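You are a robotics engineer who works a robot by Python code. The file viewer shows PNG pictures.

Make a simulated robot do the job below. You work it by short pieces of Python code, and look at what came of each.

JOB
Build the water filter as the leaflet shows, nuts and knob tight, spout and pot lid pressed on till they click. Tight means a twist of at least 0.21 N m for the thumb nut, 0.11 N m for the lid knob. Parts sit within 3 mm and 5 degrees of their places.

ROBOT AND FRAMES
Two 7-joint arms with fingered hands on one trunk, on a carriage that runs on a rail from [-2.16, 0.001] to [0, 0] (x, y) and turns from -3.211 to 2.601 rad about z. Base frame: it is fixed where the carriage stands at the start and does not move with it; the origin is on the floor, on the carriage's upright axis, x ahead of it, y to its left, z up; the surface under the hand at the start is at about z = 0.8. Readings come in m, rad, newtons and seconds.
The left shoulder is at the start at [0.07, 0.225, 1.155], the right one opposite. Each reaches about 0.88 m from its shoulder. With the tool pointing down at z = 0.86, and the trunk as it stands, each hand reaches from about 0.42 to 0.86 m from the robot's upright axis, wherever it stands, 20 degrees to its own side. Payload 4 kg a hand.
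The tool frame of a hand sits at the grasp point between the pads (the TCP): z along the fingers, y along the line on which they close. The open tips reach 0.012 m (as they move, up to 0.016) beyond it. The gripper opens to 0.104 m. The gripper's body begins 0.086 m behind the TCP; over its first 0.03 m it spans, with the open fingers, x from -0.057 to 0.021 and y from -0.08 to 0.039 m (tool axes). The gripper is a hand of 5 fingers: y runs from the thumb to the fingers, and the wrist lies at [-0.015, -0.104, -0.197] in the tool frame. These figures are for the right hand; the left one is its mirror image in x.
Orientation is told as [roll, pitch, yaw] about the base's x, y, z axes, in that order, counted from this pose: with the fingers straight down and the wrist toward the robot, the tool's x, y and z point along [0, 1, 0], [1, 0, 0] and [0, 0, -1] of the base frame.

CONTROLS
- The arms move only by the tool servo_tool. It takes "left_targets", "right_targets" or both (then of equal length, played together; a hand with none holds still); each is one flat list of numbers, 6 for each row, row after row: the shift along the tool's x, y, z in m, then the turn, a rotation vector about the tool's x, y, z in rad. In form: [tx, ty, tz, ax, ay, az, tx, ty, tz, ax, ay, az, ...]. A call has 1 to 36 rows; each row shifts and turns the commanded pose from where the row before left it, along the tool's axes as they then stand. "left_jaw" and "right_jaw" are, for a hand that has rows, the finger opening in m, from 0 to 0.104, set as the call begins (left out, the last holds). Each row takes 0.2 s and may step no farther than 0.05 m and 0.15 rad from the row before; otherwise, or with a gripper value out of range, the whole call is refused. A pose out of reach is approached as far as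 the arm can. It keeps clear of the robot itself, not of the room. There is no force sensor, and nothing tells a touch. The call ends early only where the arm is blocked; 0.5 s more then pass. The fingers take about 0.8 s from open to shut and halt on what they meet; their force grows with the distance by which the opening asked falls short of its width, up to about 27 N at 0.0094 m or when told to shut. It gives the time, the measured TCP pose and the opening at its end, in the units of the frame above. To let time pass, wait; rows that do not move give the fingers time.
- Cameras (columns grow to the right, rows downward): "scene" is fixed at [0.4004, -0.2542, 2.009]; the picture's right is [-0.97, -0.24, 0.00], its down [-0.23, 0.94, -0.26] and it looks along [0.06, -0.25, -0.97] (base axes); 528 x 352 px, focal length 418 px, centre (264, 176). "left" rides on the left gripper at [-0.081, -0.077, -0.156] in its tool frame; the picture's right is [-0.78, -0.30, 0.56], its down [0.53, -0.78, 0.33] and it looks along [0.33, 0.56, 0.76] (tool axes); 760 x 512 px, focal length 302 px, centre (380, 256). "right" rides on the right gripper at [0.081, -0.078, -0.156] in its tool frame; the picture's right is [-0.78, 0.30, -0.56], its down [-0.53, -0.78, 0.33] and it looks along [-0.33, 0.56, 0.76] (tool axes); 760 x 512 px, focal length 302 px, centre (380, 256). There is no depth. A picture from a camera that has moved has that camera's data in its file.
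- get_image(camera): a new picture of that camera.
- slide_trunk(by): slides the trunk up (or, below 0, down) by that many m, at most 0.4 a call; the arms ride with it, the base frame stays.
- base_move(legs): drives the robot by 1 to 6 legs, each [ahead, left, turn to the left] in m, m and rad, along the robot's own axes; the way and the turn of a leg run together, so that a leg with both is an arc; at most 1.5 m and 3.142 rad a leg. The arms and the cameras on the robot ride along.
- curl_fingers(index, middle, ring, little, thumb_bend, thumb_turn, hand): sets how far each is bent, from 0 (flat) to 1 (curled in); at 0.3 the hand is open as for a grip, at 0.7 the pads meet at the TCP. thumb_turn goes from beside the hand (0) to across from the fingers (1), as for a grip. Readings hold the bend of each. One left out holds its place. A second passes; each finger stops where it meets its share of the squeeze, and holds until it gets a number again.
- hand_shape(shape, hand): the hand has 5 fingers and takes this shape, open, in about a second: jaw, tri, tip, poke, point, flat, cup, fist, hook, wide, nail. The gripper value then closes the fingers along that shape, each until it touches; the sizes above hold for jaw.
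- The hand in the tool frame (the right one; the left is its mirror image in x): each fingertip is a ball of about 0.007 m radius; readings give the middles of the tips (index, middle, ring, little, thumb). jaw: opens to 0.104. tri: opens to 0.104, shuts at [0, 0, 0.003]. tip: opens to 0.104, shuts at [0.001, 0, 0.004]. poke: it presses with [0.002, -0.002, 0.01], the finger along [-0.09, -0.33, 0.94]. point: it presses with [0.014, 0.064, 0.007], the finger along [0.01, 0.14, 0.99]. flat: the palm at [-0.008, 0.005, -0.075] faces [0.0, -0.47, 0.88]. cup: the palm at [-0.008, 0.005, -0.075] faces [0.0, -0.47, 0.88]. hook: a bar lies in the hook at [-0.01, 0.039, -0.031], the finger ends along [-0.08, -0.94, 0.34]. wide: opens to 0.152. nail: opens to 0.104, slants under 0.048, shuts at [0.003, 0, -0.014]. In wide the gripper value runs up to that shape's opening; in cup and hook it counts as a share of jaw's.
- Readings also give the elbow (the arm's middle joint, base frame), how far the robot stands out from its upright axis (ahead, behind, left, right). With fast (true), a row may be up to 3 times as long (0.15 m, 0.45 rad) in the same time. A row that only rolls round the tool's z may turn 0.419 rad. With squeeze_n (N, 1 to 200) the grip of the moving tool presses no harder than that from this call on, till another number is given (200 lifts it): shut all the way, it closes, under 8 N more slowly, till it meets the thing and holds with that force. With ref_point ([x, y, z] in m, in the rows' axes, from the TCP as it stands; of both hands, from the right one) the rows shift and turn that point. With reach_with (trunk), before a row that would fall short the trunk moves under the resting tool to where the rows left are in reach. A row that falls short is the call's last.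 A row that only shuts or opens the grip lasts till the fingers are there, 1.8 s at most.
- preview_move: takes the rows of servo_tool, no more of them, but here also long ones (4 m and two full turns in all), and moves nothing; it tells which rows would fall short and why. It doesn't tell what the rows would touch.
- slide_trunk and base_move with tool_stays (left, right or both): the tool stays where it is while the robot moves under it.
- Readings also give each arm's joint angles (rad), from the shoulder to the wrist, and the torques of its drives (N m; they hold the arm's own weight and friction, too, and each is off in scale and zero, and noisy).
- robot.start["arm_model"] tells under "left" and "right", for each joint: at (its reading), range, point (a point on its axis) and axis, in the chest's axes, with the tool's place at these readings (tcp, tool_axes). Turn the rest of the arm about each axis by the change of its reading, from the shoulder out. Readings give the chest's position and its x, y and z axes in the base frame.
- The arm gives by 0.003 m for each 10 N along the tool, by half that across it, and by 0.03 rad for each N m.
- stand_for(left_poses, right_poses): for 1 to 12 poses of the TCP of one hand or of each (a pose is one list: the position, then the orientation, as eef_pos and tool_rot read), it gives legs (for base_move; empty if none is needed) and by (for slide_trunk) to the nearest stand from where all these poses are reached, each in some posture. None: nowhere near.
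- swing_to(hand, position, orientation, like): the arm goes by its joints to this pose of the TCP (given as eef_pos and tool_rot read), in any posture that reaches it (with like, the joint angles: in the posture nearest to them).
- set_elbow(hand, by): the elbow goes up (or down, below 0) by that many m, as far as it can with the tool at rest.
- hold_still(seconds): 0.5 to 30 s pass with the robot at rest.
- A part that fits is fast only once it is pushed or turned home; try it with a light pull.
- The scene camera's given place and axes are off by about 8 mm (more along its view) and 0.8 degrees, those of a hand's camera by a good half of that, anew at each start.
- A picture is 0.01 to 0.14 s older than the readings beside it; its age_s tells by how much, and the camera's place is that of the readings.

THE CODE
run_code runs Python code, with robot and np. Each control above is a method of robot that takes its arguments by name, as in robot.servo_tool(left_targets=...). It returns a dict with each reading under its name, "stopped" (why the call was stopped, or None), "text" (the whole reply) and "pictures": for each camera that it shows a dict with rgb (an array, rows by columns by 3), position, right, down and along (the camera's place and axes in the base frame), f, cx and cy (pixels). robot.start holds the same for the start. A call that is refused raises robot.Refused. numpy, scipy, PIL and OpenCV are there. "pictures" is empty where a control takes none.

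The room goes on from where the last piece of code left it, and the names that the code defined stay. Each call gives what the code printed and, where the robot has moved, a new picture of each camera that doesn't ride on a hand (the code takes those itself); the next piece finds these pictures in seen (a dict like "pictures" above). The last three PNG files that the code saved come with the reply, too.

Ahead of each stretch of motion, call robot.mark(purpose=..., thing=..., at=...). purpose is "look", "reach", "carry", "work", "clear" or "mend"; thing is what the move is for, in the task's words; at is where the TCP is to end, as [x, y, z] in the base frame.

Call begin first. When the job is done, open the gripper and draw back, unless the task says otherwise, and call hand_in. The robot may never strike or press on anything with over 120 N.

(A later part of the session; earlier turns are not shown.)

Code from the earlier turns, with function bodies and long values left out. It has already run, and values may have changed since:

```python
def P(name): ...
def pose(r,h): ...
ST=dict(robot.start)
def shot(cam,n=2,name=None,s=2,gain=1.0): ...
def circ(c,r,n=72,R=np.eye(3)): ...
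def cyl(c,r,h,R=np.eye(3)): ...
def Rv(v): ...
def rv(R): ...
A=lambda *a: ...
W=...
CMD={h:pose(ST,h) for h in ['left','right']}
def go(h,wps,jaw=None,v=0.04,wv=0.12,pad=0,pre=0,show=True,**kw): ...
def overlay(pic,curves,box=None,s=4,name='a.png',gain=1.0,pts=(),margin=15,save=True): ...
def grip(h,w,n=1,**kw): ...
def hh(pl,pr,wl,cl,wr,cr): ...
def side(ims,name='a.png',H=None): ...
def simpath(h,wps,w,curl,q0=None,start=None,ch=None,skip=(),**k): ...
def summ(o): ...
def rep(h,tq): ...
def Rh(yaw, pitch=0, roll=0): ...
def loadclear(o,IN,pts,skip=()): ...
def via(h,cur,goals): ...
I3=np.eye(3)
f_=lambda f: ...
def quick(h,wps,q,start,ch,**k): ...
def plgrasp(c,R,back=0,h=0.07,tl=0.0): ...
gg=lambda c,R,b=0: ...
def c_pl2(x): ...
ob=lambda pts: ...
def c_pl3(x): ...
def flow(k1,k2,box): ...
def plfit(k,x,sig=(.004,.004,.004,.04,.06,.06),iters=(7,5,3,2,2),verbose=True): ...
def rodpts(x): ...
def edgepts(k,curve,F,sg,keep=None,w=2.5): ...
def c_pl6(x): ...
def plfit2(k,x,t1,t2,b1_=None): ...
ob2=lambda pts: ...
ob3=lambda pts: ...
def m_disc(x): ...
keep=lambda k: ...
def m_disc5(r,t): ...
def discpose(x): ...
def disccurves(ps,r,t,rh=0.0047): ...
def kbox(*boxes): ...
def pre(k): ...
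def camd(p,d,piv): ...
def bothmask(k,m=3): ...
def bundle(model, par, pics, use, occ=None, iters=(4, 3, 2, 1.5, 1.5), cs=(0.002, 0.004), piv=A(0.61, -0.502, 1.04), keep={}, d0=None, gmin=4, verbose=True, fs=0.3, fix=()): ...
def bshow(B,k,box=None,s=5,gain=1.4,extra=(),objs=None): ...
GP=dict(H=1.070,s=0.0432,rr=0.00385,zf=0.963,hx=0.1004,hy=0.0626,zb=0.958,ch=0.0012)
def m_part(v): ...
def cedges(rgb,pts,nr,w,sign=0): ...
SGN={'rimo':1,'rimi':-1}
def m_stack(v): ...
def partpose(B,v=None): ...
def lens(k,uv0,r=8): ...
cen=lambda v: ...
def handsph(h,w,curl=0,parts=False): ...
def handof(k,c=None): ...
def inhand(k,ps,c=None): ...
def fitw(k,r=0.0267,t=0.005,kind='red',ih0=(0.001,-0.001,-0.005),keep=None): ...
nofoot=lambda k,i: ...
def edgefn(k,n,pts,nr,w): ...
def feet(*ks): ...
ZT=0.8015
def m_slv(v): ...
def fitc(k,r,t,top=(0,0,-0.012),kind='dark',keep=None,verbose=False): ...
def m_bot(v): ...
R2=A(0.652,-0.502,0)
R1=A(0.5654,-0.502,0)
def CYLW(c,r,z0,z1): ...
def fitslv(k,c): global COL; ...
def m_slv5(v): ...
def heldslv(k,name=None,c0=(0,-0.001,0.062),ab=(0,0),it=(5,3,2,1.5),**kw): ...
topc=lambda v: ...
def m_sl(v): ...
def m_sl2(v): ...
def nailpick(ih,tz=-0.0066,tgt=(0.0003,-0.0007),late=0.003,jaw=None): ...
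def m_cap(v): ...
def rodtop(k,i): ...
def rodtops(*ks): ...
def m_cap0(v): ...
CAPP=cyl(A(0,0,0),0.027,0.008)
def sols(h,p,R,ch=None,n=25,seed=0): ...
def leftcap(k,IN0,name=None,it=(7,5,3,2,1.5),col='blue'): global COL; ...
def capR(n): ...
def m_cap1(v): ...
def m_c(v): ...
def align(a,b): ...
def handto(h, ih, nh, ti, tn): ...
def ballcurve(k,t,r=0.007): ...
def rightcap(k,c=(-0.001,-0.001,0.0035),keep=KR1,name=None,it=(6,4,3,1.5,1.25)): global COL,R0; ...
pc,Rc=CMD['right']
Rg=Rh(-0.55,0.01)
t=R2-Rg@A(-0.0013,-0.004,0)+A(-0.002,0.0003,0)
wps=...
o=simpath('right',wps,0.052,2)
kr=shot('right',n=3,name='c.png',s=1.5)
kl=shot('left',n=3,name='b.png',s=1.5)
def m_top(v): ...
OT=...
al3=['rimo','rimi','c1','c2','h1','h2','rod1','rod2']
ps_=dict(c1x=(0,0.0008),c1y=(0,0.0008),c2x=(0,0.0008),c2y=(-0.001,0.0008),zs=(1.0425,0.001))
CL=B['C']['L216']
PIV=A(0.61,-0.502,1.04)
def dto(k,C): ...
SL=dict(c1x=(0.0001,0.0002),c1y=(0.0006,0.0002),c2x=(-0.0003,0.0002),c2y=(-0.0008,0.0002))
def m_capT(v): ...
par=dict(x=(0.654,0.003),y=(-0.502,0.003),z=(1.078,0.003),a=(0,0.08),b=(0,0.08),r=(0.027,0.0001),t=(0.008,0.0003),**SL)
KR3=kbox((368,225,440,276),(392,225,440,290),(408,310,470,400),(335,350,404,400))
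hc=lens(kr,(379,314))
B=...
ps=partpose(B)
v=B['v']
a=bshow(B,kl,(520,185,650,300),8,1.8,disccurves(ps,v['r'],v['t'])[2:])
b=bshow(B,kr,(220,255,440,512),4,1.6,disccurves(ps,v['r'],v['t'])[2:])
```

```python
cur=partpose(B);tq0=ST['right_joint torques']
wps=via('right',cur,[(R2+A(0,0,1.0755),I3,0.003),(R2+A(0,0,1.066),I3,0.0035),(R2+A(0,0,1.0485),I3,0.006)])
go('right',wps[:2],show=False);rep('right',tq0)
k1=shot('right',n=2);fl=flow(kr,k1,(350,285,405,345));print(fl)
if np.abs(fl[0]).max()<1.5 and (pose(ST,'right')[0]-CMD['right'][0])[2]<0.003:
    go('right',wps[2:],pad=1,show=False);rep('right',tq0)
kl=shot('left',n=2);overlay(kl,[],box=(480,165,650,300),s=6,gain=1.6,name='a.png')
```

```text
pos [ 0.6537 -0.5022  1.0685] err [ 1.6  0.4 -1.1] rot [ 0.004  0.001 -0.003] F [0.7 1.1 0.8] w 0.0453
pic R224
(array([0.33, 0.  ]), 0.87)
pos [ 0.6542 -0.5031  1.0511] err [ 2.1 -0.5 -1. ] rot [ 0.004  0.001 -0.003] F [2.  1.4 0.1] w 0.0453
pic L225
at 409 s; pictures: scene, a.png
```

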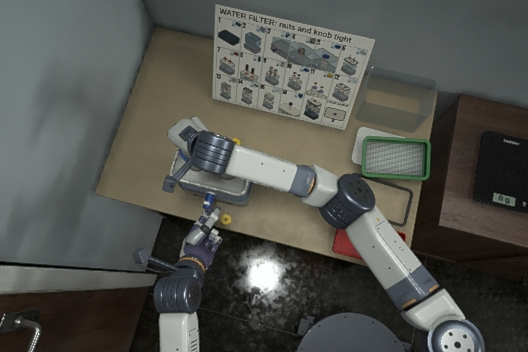

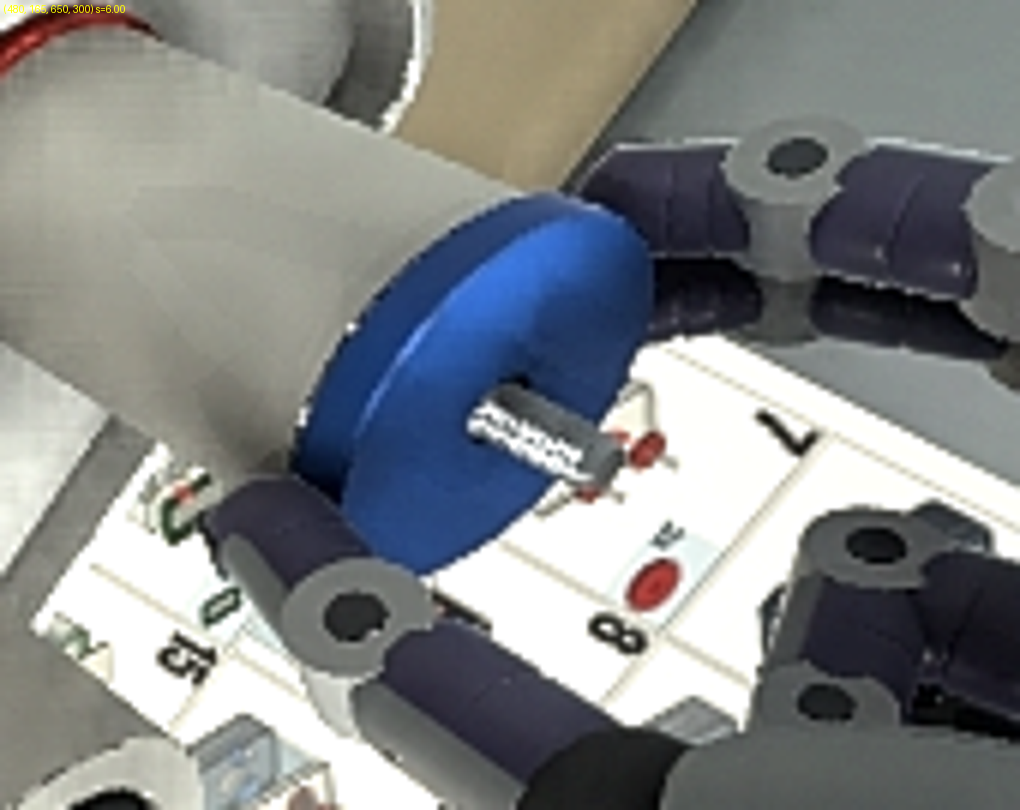

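```python
W['core2']=CYLW(R2,0.0275,0.9675,1.052)
pc,Rc=CMD['right'];up=(pc+A(0.0,0.0,0.045),Rc,0.023);KB=A(0.3148,-0.5183,ZT);Rg=Rh(-0.6,0.018)
wps=[(A(0.50,-0.51,1.10),Rg),(A(0.38,-0.515,1.03),Rg),(A(0.32,-0.518,0.92),Rg),(KB+A(-0.0015,0,0.035),Rg,0.03)]
o=simpath('right',[up]+wps+[(KB+A(0,0,0.011),Rg)],0.066,2,skip=('table',));summ(o);print([t[5] for t in o],min(hh(pose(ST,'left'),t_[:2],0.03,2,0.066,2)[0] for t_ in o))
robot.mark(purpose='clear',thing='blue cap',at=[float(v) for v in up[0]])
go('right',[up],jaw=0.064,pre=2,show=False)
robot.mark(purpose='reach',thing='second blue cap',at=[0.315,-0.518,0.812])
go('right',wps,pad=1)
kr=shot('right',n=3,name='c.png',s=1.5);kl=shot('left',n=2,name='b.png',s=1.2)
COL={'part':'blue'};R0=I3
B=bundle(m_c,dict(x=(KB[0],0.004),y=(KB[1],0.004),z=(ZT+0.004,0.003),a=(0,0),b=(0,0),r=(0.027,0),t=(0.008,0)),[kr],{kr:['part']},None,iters=(7,4,3,1.5,1.25),fix=[kr],nomask=[(kr,'part')])
ih=inhand(kr,partpose(B));print(ih[0],ih[1][:,2],ST['right_fingertips']);bshow(B,kr,objs=['part'],gain=2).save('a.png')
```

```text
n 18 min clear (16, 'thumb', 'core2') maxerr 0.0 max dq 0.21 q4max 2.3 end q [ 0.66  1.7  -1.2   2.22  0.54 -0.86  1.47] el [-0.05 -0.57  1.16] min el z 1.1
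[(16, 'thumb', 'core2'), (36, 'index', 'core2'), (21, 'index', 'rod2'), (29, 'thumb', 'rod1'), (27, 'index', 'rod1'), (37, 'index', 'rod1'), (44, 'index', 'core1'), (60, 'index', 'core1'), (85, 'index', 'plate'), (97, 'index', 'plate'), (101, 'index', 'plate'), (111, 'index', 'plate'), (123, 'index', 'plate'), (100, 'thumb', 'tray'), (75, 'thumb', 'tray'), (52, 'thumb', 'tray'), (36, 'thumb', 'tray'), (31, 'thumb', 'tray')] (95, 'thumb', 'thumb')
right t 414.8 pos [ 0.3142 -0.5171  0.8361] err mm [ 0.9  1.2 -0.4] rot err [-0.005 -0.002  0.001] w 0.0642 
  q [0.527, 1.745, -1.005, 2.253, 0.63, -0.871, 1.436] el [-0.0528, -0.5648, 1.1777] chest z 1.1349 
  tq [5.54, 12.32, 5.37, 1.55, -0.44, 0.16, -0.02]
pic R226
pic L227
x=0.3160±0.0001  y=-0.5203±0.0002  z=0.8036±0.0003
{'R226': [-0.0, 0.0, 0.0, -0.0, 0.0, -0.0]} [('R226', 'part', 147, 0.08)]
[-0.0027  0.0016  0.032 ] [-0.0008  0.0206 -0.9998] [[0.0089, 0.0386, 0.0044], [-0.0091, 0.0392, 0.0035], [-0.0254, -0.0073, -0.0557], [-0.0358, -0.0078, -0.0617], [-0.0005, -0.0401, 0.0034]]
at 415 s; pictures: scene, c.png, b.png, a.png
```

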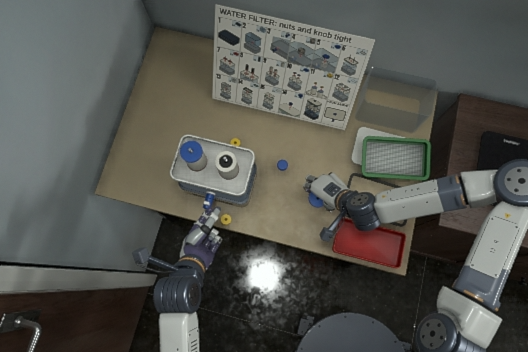

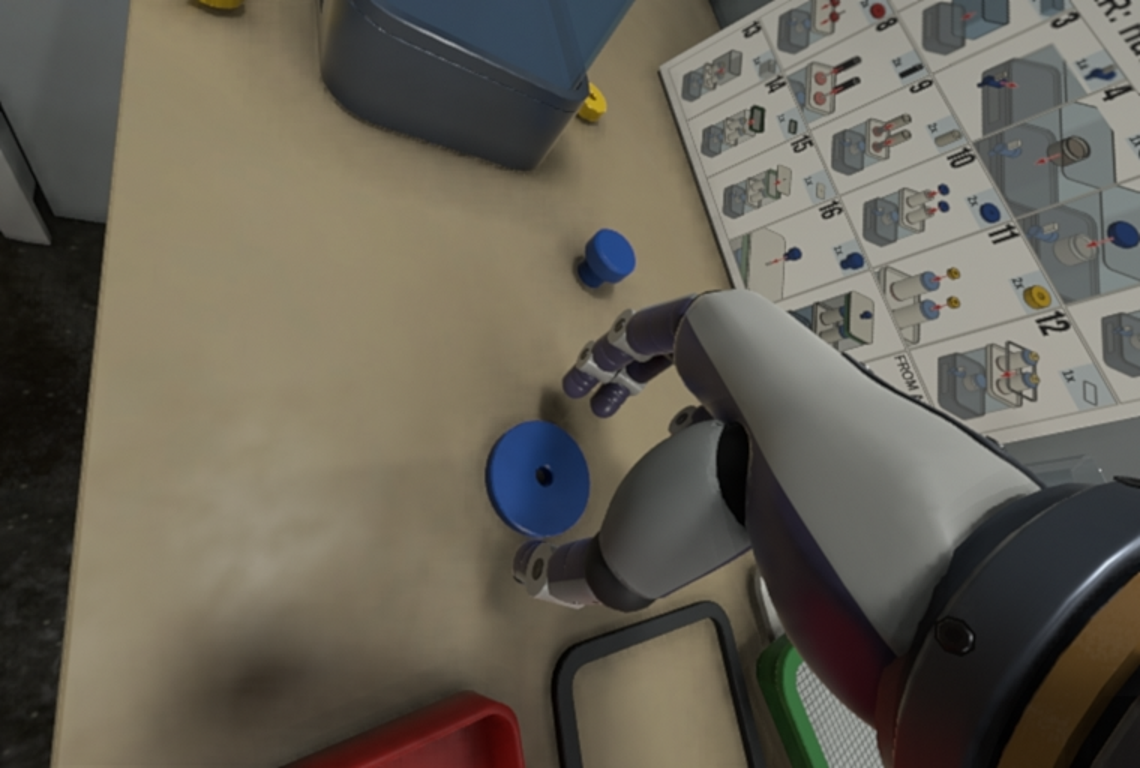

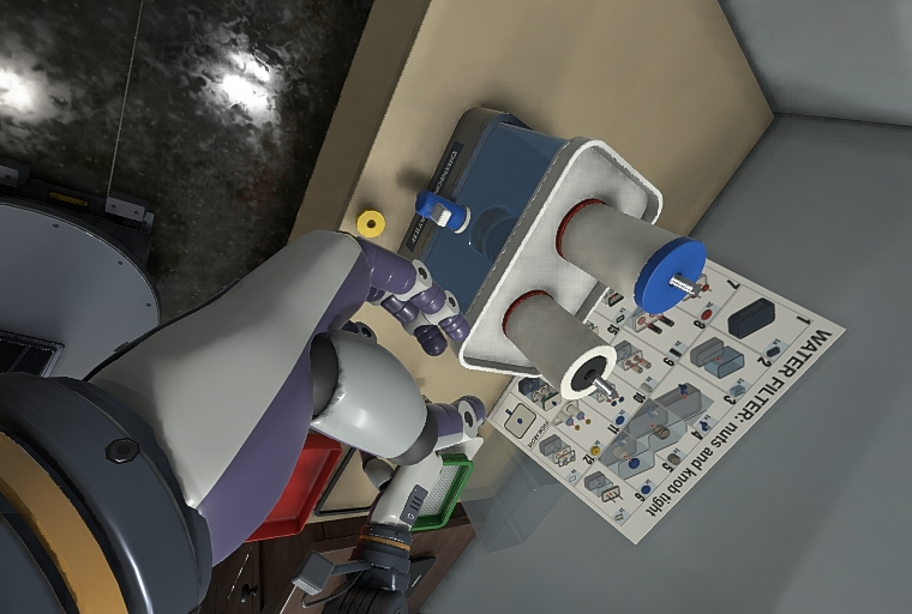

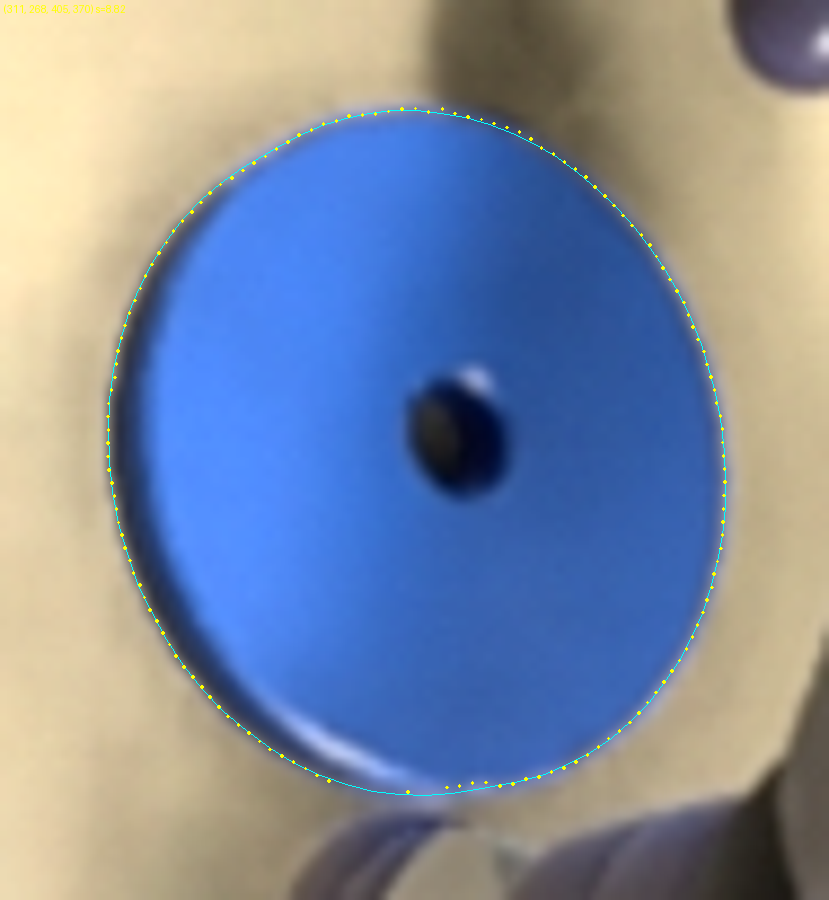

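```python
pc,Rc=CMD['right'];tq0=ST['right_joint torques']
g=pc+Rc@A(-0.0022,0.0028,0)-A(0.0008,0,0.0235+0.0045)
go('right',[(g+A(0,0,0.012),Rc,0.009),(g,Rc,0.006)],jaw=0.059,show=False);rep('right',tq0)
grip('right',0.0,squeeze_n=5,show=False);rep('right',tq0)
k0=shot('right',n=2);ih0,a=rightcap(k0,c=(0,-0.002,0.008),keep=KR3)
robot.mark(purpose='carry',thing='second blue cap',at=[0.5654,-0.502,1.05])
go('right',[(g+A(0,0,0.018),Rc,0.006)],pad=1,show=False);rep('right',tq0);print(ST['right_fingertips'])
k1=shot('right',n=2);ih1,b=rightcap(k1,c=(0,-0.002,0.008),keep=KR3);print(flow(k0,k1,(360,295,395,335)))
side([a,b],'a.png')
```

```text
pos [ 0.3163 -0.5211  0.8123] err [2.7 0.6 3.7] rot [-0.004  0.     0.001] F [0.2 0.4 8.6] w 0.0587
  tips [[0.0094, 0.0273, 0.004], [-0.0092, 0.0269, 0.004], [-0.025, -0.0078, -0.055], [-0.0363, -0.0086, -0.0618], [0.0, -0.0364, 0.0036]] [0.54, 0.55, 0.95, 0.96, 0.5, 1.0]
pos [ 0.3162 -0.521   0.812 ] err [2.6 0.7 3.4] rot [0.003 0.002 0.   ] F [-1.8  1.1  9.6] w 0.0471
pic R228
R228 cap in hand [ 0.0011 -0.0042  0.0082] [-0.005  0.01  -1.   ] 119
pos [ 0.3154 -0.5215  0.8258] err [ 1.8  0.2 -0.8] rot [-0.004 -0.001  0.001] F [-2.4  0.4  2.4] w 0.0453
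[[0.0091, 0.0276, 0.0045], [-0.0092, 0.0269, 0.004], [-0.0248, -0.0058, -0.0649], [-0.036, -0.0073, -0.0692], [-0.0001, -0.0352, 0.0035]]
pic R229
R229 cap in hand [ 0.0016 -0.0038  0.0082] [ 0.001 -0.001 -1.   ] 121
(array([ 0., -1.]), 0.98)
at 418 s; pictures: scene, a.png
```

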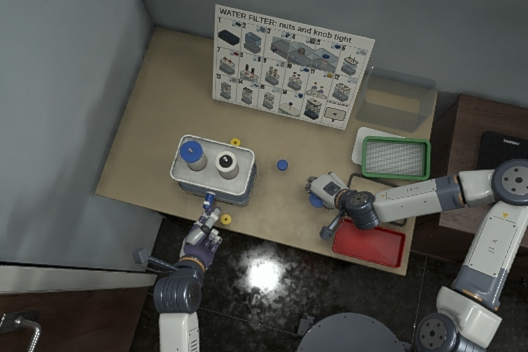

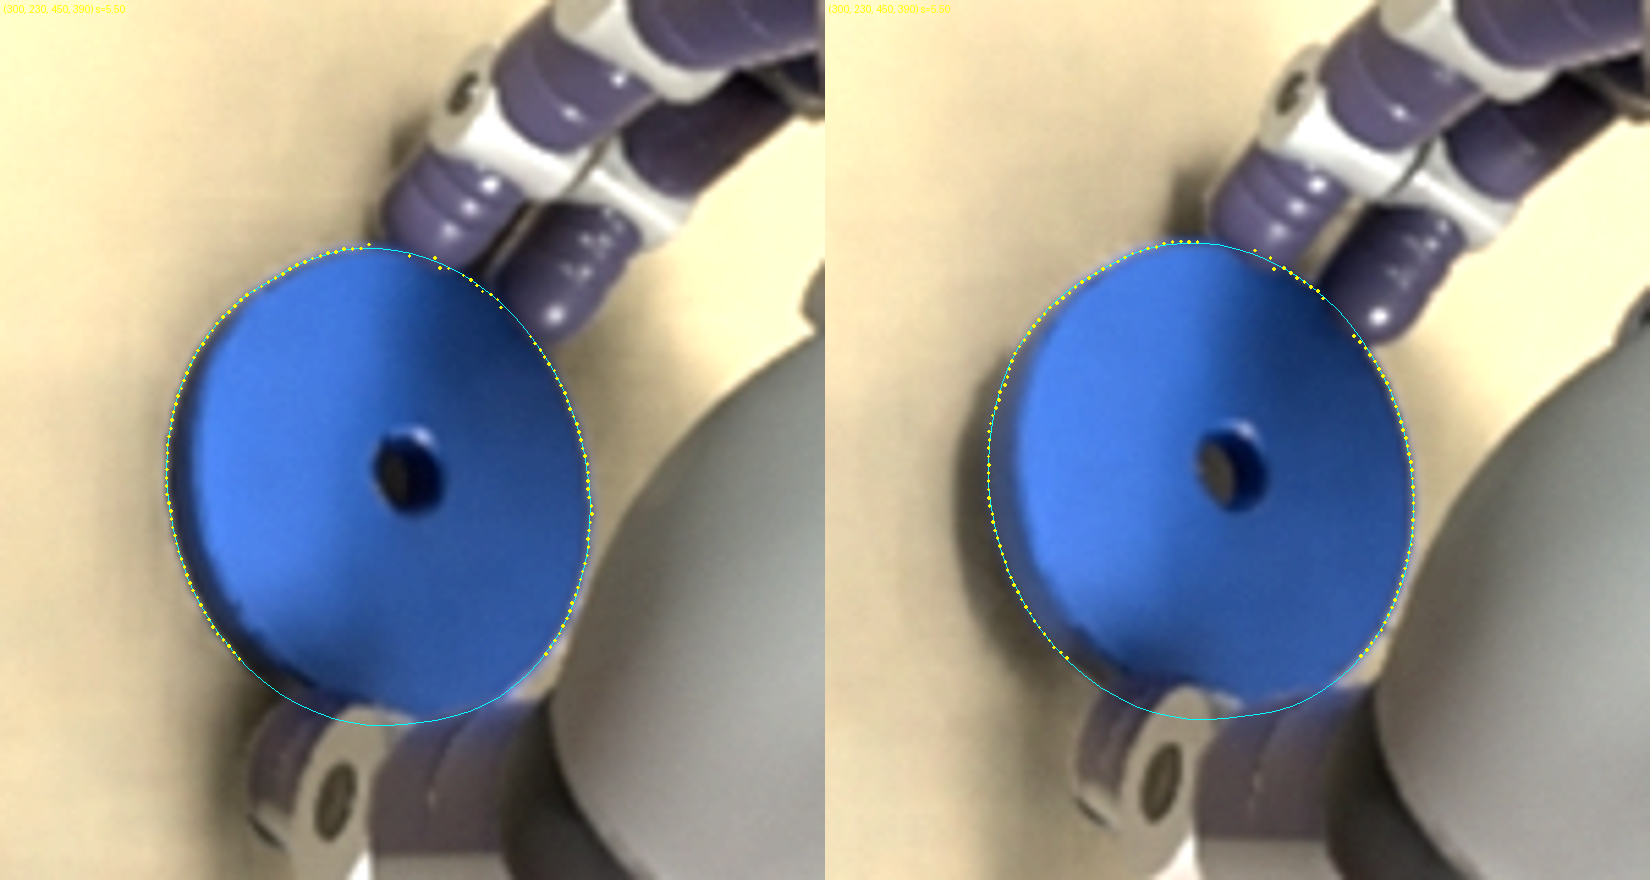

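```python
Rg=Rh(-0.65,0.005)
go('right',[(A(0.335,-0.52,0.845),Rh(-0.61,0.015),0.015),(A(0.40,-0.515,0.885),Rh(-0.62,0.012),0.025)],pad=1,show=False);print(ST['time_s'],ST['right_gripper_width'])
k2=shot('right',n=2);ih2,c_=rightcap(k2,c=(0.0016,-0.0038,0.008),keep=KR3);fl=flow(k1,k2,(360,295,395,335));print(fl)
side([b,c_],'a.png')
t=R1-Rg@A(0.0016,-0.0038,0)+A(-0.0022,0.0003,0)
wps=[(A(0.435,-0.51,0.97),Rg,0.035),(A(0.45,-0.508,1.05),Rg),(A(0.495,-0.506,1.095),Rg,0.035),(A(0.55,-0.505,1.096),Rg,0.03),(A(t[0],t[1],1.086),Rg,0.012)]
o=simpath('right',wps,0.052,2);summ(o);print(loadclear(o,(A(0,-0.004,0.008),I3),CAPP),min(hh(pose(ST,'left'),t_[:2],0.03,2,0.052,2)[0] for t_ in o))
```

```text
420.1 0.0457
pic R230
R230 cap in hand [ 0.0009 -0.0036  0.0085] [ 0.003  0.014 -1.   ] 117
(array([3.  , 0.67]), 0.69)
n 12 min clear (22, 'index', 'rod1') maxerr 0.0 max dq 0.11 q4max 2.08 end q [ 1.47  0.88 -0.95  1.46  0.9  -1.68  0.81] el [ 0.2  -0.53  1.12] min el z 1.081
(15, 'rod1', 9) (93, 'thumb', 'thumb')
at 420 s; pictures: scene, a.png
```

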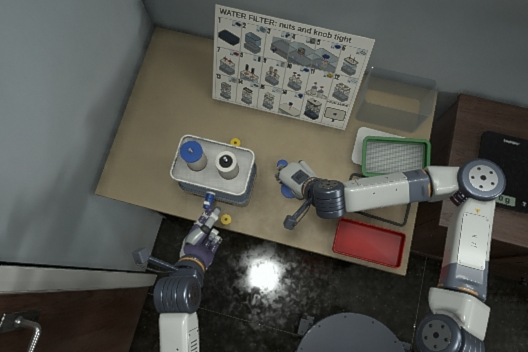

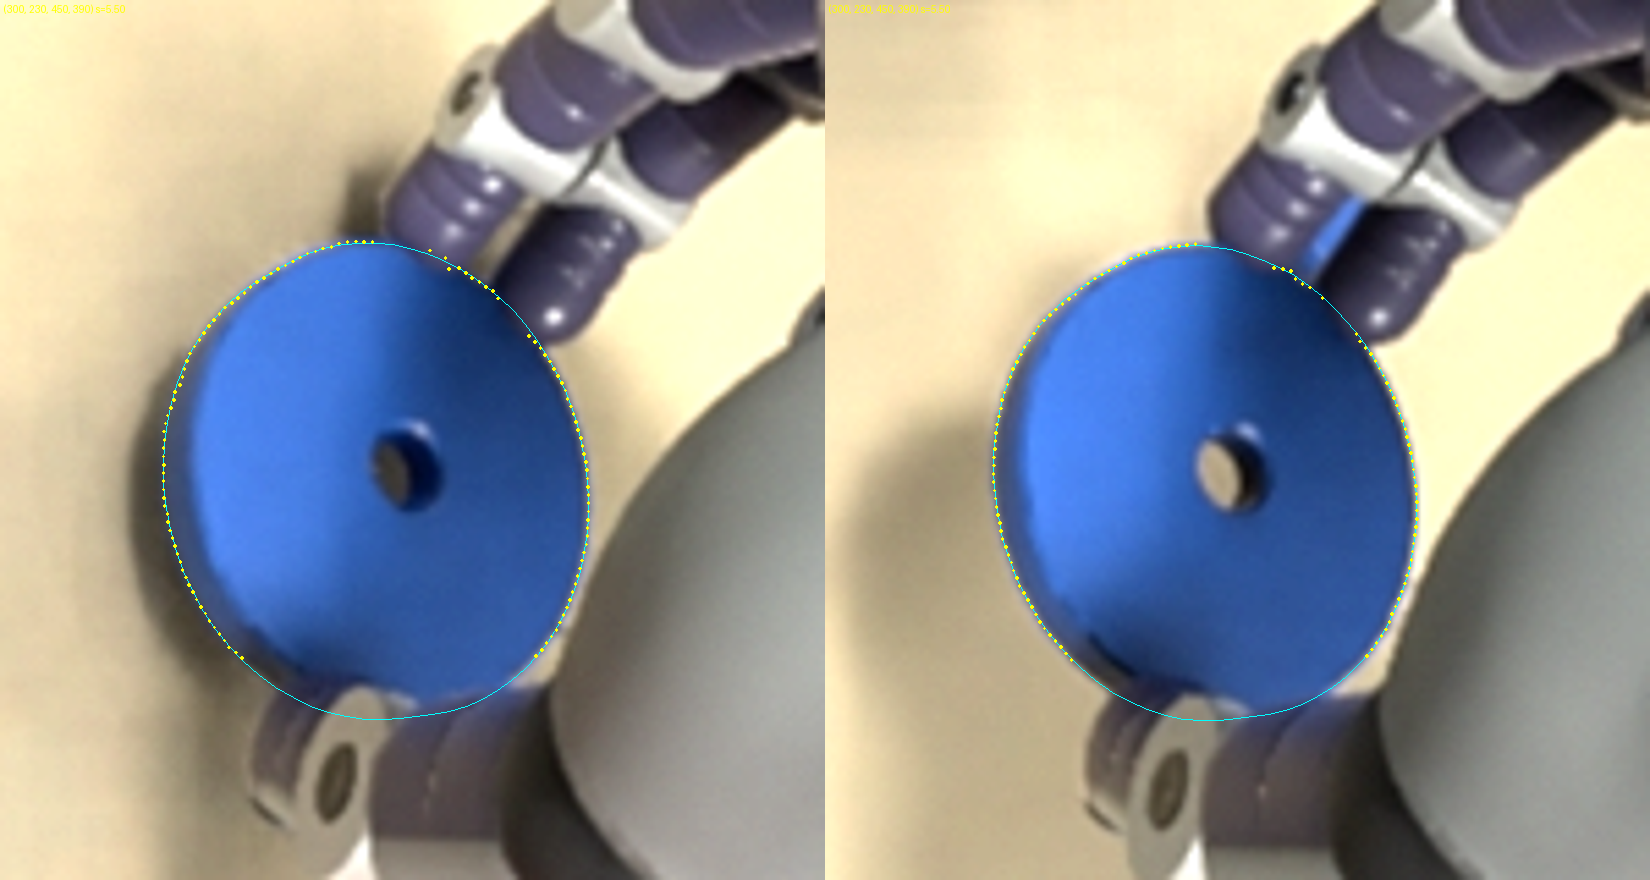

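```python
t=R1-Rg@A(0.001,-0.0036,0)+A(-0.0022,0.0003,0);wps[-1]=(A(t[0],t[1],1.086),Rg,0.012)
go('right',wps,pad=0)
kr=shot('right',n=3);kl=shot('left',n=3)
ih3,d_=rightcap(kr,c=(0.001,-0.0038,0.008),keep=KR3)
def m_capT2(v):
    o=m_capT(v);o['k2']=cyl(R2+A(v['k2x'],v['k2y'],1.0476),0.027,0.0075);return o
COL={'part':'blue'}
par=dict(x=(0.5655,0.003),y=(-0.502,0.003),z=(1.077,0.003),a=(0,0.08),b=(0,0.08),r=(0.027,0.0001),t=(0.008,0.0002),k2x=(0,0.0006),k2y=(0,0.0006),**SL)
OT2={k:v_+['k2'] for k,v_ in OT.items()};OT2['k2']=['rod2','part']
al4=['rimo','rimi','c1','c2','h1','k2','rod1','part']
B=bundle(m_capT2,par,[kl,kr],{kl:al4,kr:al4},OT2,iters=(6,4,3,1.5,1.25),keep={(kr,'part'):KR3},nomask=[(kr,'part')],d0={kl:dto(kl,CL)})
ps=partpose(B);v=B['v']
a=bshow(B,kl,(450,270,580,385),8,1.8,disccurves(ps,v['r'],v['t'])[2:]);b=bshow(B,kr,(200,170,440,440),4,1.6,disccurves(ps,v['r'],v['t'])[2:])
side([a,b],'a.png',920)
```

```text
right t 423.0 pos [ 0.568  -0.5052  1.0856] err mm [ 2.5 -0.5 -0.4] rot err [-0.002 -0.001 -0.001] w 0.0382 
  q [1.386, 0.817, -0.792, 1.447, 0.798, -1.74, 0.747] el [0.216, -0.5135, 1.1034] chest z 1.1329 
  tq [16.37, 2.47, 4.91, 2.95, -0.22, 0.44, 0.02]
pic R231
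pic L232
R231 cap in hand [ 0.0024 -0.0091  0.0149] [ 0.214 -0.136 -0.967] 117
x=0.5642±0.0002  y=-0.5000±0.0004  z=1.0684±0.0004  a=-0.4255±0.0294  b=-0.0778±0.0337  r=0.0269±0.0001  t=0.0081±0.0004  k2x=0.0002±0.0002  k2y=-0.0012±0.0002  c1x=0.0000±0.0002  c1y=0.0006±0.0002  c2x=-0.0002±0.0001  c2y=-0.0010±0.0002
{'L232': [2.4, 1.5, -0.4, 2.0, 0.1, -0.2], 'R231': [0.2, -0.5, -0.2, 2.0, -0.8, 1.0]} [('L232', 'rimo', 131, 0.15), ('L232', 'rimi', 152, 0.16), ('L232', 'c1', 81, 0.15), ('L232', 'c2', 76, 0.08), ('L232', 'h1', 33, 0.07), ('L232', 'k2', 118, 0.19), ('L232', 'part', 54, 0.24), ('R231', 'rimo', 138, 0.28), ('R231', 'rimi', 140, 0.25), ('R231', 'c1', 20, 0.21), ('R231', 'c2', 30, 0.09), ('R231', 'k2', 137, 0.23), ('R231', 'part', 117, 0.23)]
at 427 s; pictures: scene, a.png
```

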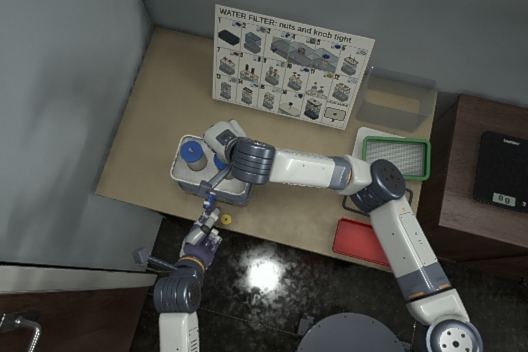

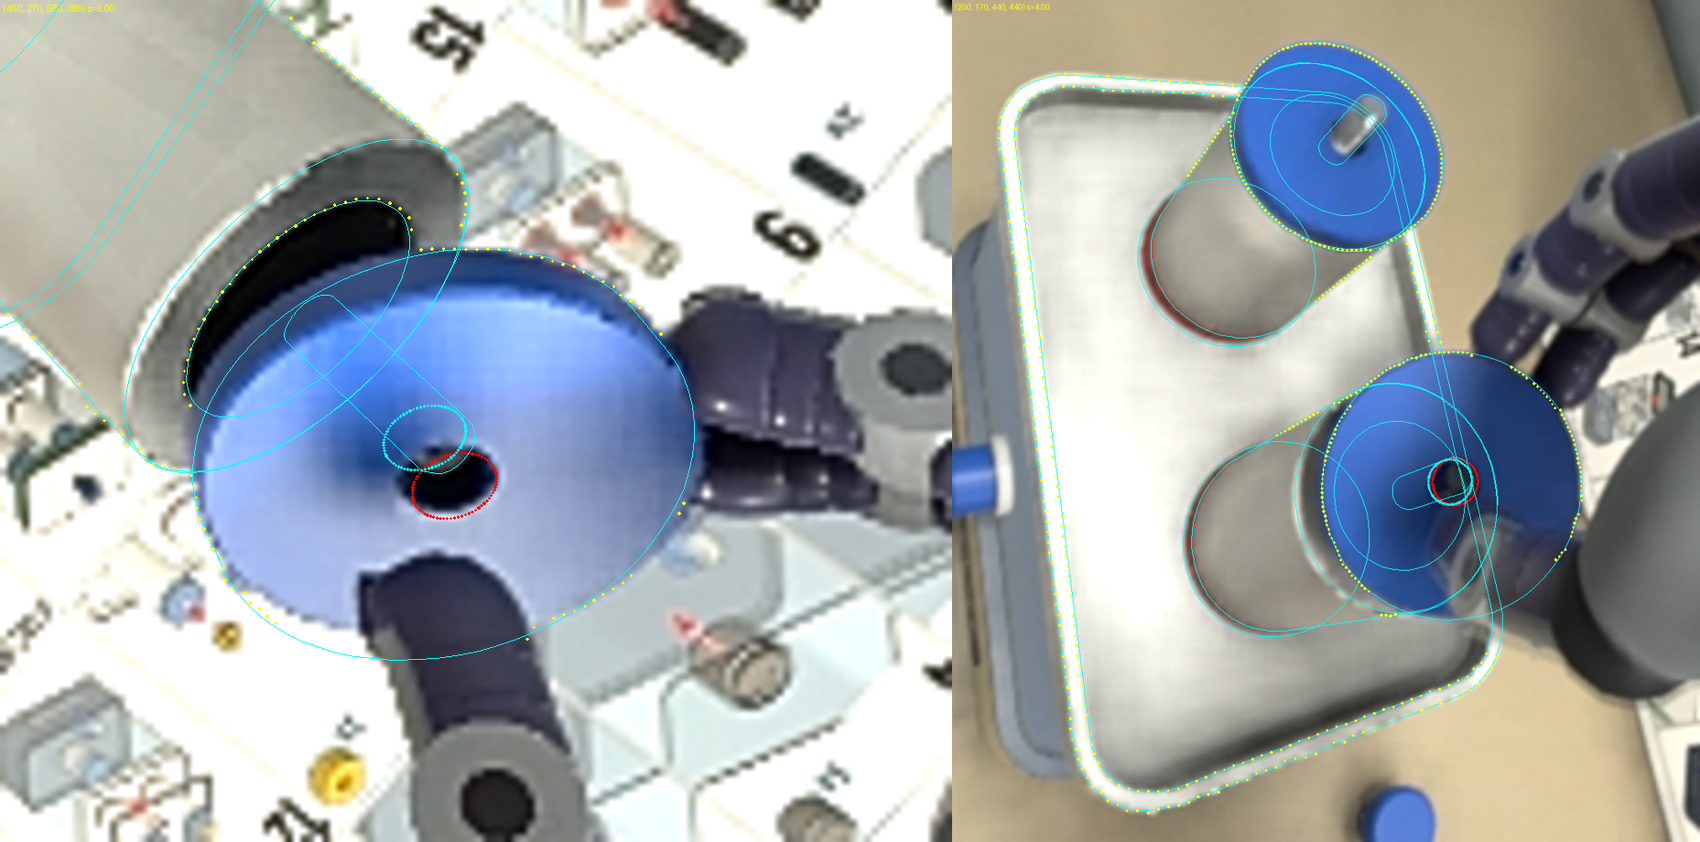

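```python
kr=shot('right',n=2,name='c.png',s=2);kl=shot('left',n=2);overlay(kl,[],box=(400,200,640,420),s=4.5,gain=1.5,name='b.png')
```

```text
pic R233
pic L234
at 431 s; pictures: c.png, b.png
```

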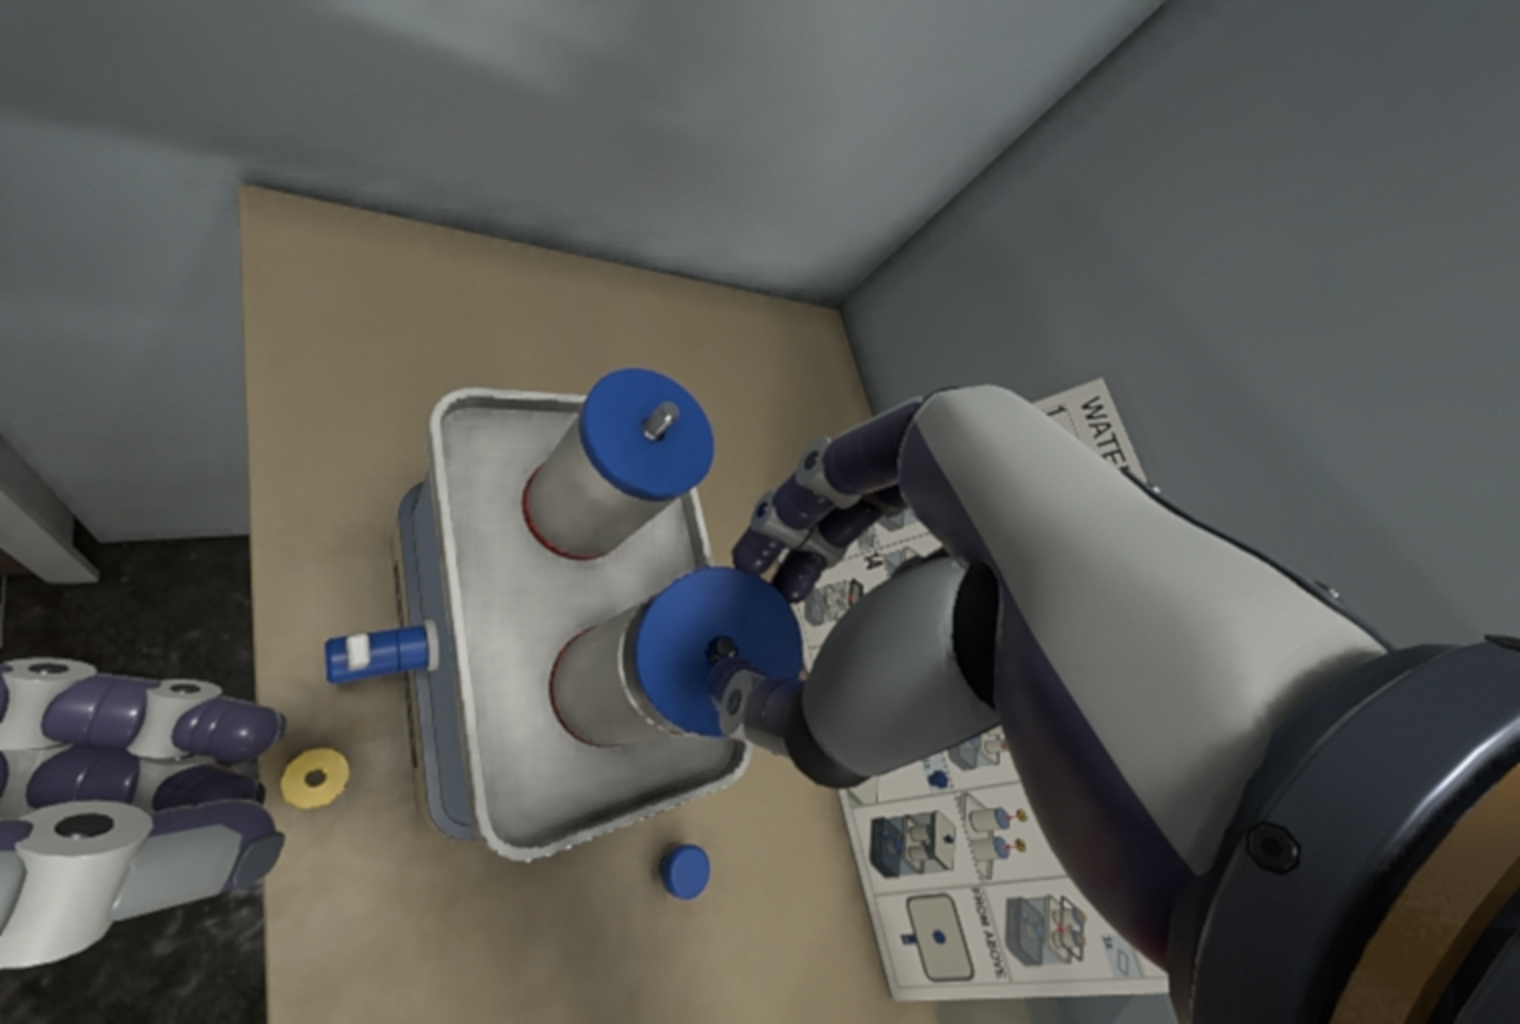

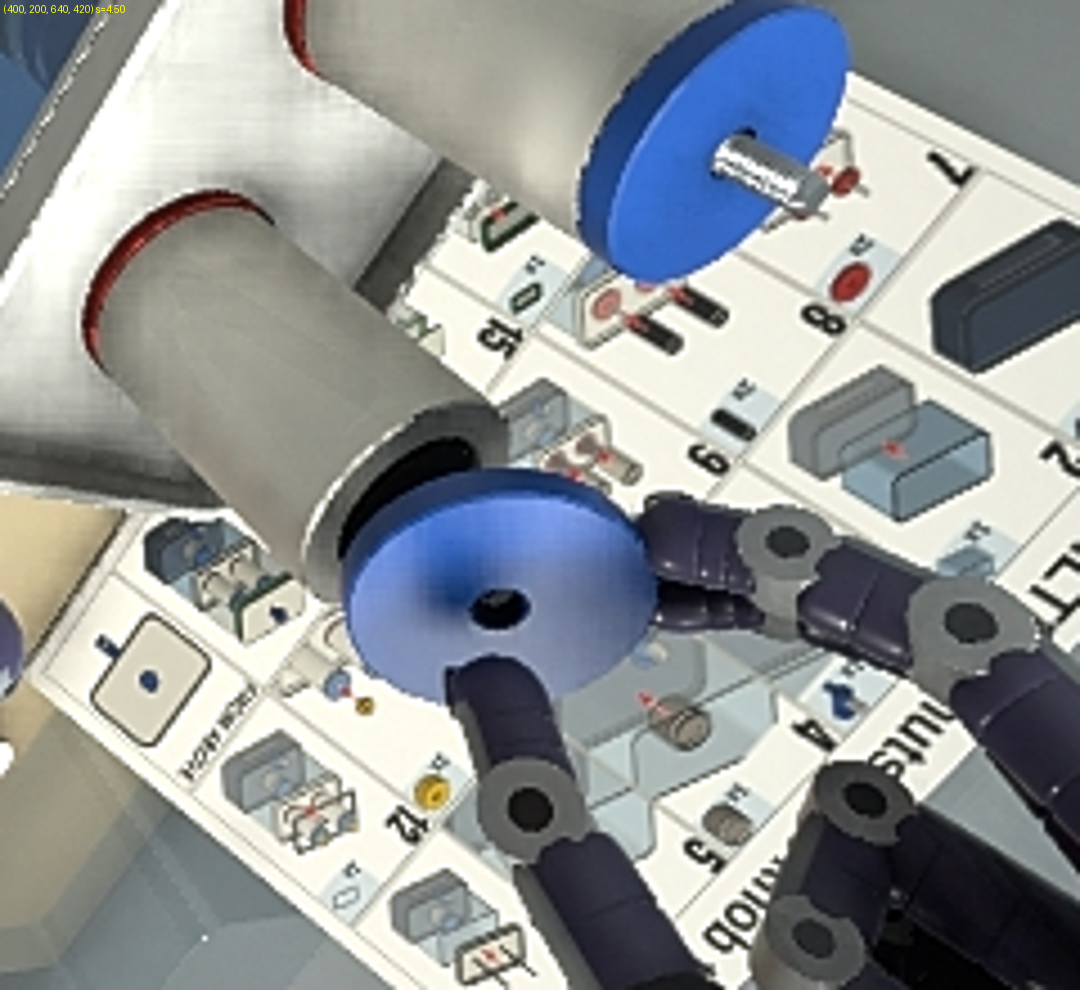

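```python
COL={'part':'blue'}
def m_capT3(v):
    o=m_capT2(v);R=Rv(A(v['a'],v['b'],0));o['hole']=circ(A(v['x'],v['y'],v['z'])+R[:,2]*0.004,0.0047,R=R);return o
par.update(x=(0.5645,0.003),y=(-0.500,0.003),z=(1.069,0.003),a=(-0.40,0.15),b=(-0.2,0.15))
KLt=kbox((495,343,528,380),(540,305,570,345));KRt=kbox((358,330,440,400),(365,270,410,302))
B=bundle(m_capT3,par,[kl,kr],{kl:al4+['hole'],kr:al4},OT2,iters=(6,4,3,1.5,1.25),keep={(kr,'part'):KRt,(kl,'part'):KLt},nomask=[(kr,'part'),(kl,'part'),(kl,'hole')],d0={kl:dto(kl,CL)})
ps=partpose(B);v=B['v'];print('normal',ps[1][:,2],np.degrees(np.arccos(ps[1][2,2])))
a=bshow(B,kl,(450,270,580,385),8,1.8,disccurves(ps,v['r'],v['t'])[2:]);b=bshow(B,kr,(290,260,420,390),7,2,disccurves(ps,v['r'],v['t'])[2:])
side([a,b],'a.png',920)
ih=inhand(kr,ps,B['C'][kr]);print(ih[0],ih[1][:,2])
```

```text
x=0.5644±0.0002  y=-0.5008±0.0003  z=1.0671±0.0002  a=-0.5145±0.0104  b=-0.2026±0.0123  r=0.0270±0.0001  t=0.0082±0.0004  k2x=0.0002±0.0002  k2y=-0.0011±0.0002  c1x=0.0000±0.0002  c1y=0.0006±0.0002  c2x=-0.0003±0.0001  c2y=-0.0009±0.0002
{'L234': [2.5, 1.7, -0.4, 1.9, -0.2, 1.9], 'R233': [0.5, -0.6, -0.1, 1.8, -1.2, 3.6]} [('L234', 'rimo', 129, 0.15), ('L234', 'rimi', 152, 0.13), ('L234', 'c1', 81, 0.13), ('L234', 'c2', 75, 0.08), ('L234', 'h1', 30, 0.09), ('L234', 'k2', 114, 0.2), ('L234', 'part', 83, 0.09), ('L234', 'hole', 22, 0.31), ('R233', 'rimo', 138, 0.25), ('R233', 'rimi', 142, 0.19), ('R233', 'c1', 16, 0.16), ('R233', 'c2', 30, 0.09), ('R233', 'k2', 137, 0.23), ('R233', 'part', 107, 0.27)]
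normal [-0.1924  0.4887  0.851 ] 31.683392965909704
[ 0.0017 -0.0082  0.0182] [ 0.2766 -0.4384 -0.8552]
at 431 s; pictures: a.png
```

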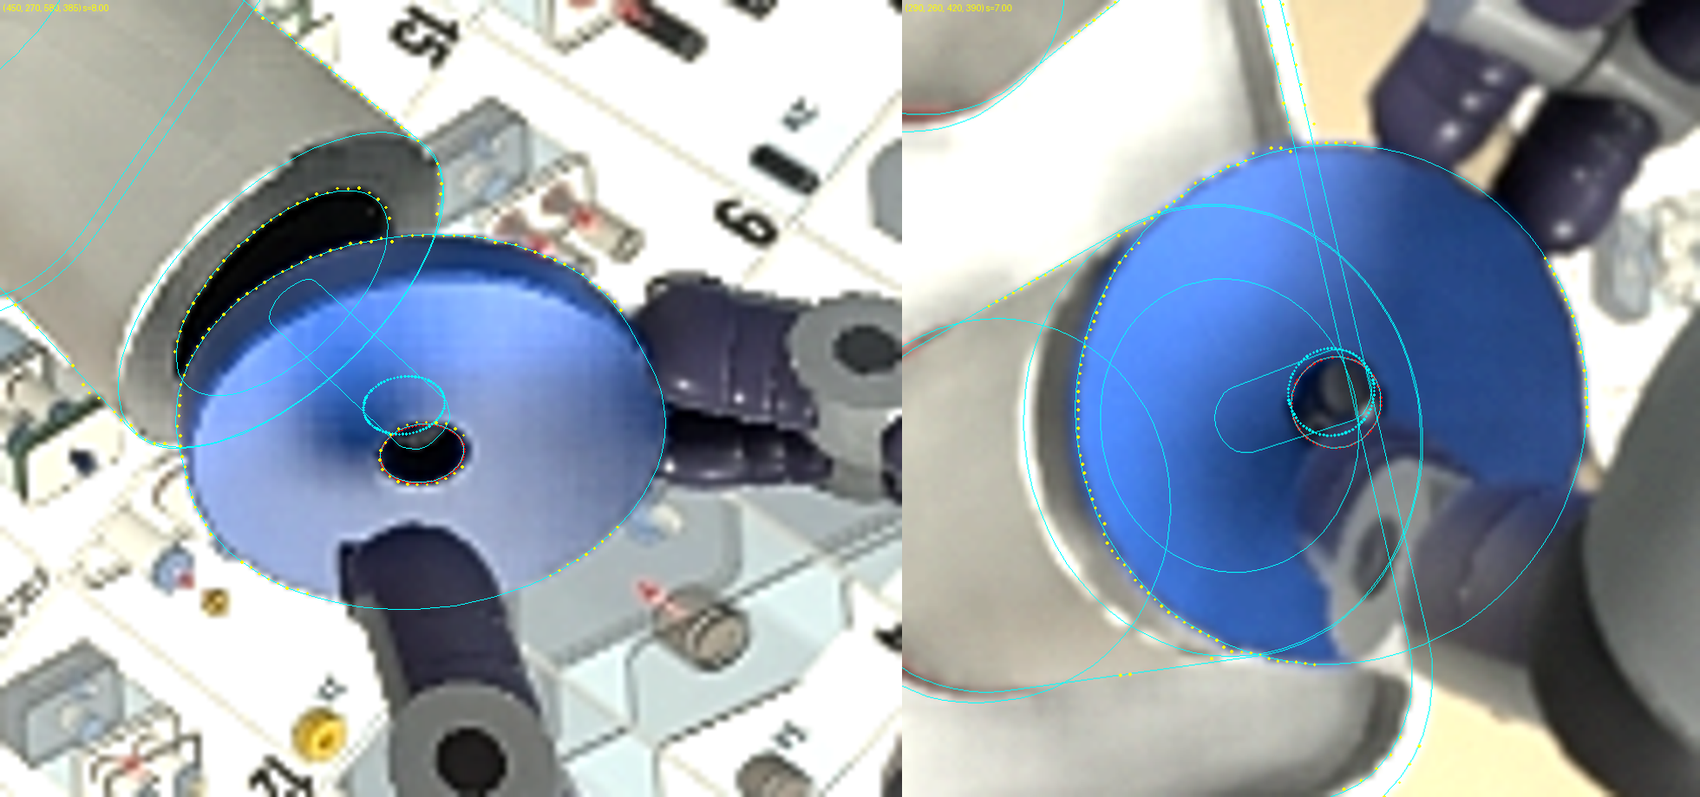

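```python
robot.mark(purpose='mend',thing='second blue cap',at=[0.5654,-0.502,1.07])
grip('right',0.066,n=2)
kr=shot('right',n=2);kl=shot('left',n=2)
side([overlay(kl,[],box=(420,250,600,400),s=5.5,gain=1.5,save=False),overlay(kr,[],box=(270,240,440,410),s=5,gain=2,save=False)],'a.png',830)
```

```text
right t 432.6 pos [ 0.5677 -0.505   1.0854] err mm [ 2.2 -0.3 -0.6] rot err [-0.002 -0.001 -0.001] w 0.0696 
  q [1.384, 0.817, -0.792, 1.449, 0.798, -1.742, 0.749] el [0.2156, -0.5134, 1.1032] chest z 1.1329 
  tq [16.95, 2.11, 5.07, 2.45, -0.46, 0.72, 0.03]
  tips [[0.009, 0.0401, 0.0036], [-0.0082, 0.0398, 0.0031], [-0.0252, -0.0069, -0.0549], [-0.0367, -0.008, -0.0617], [-0.0005, -0.0419, 0.0031]] [0.44, 0.44, 0.95, 0.96, 0.43, 0.99]
pic R235
pic L236
at 433 s; pictures: scene, a.png
```

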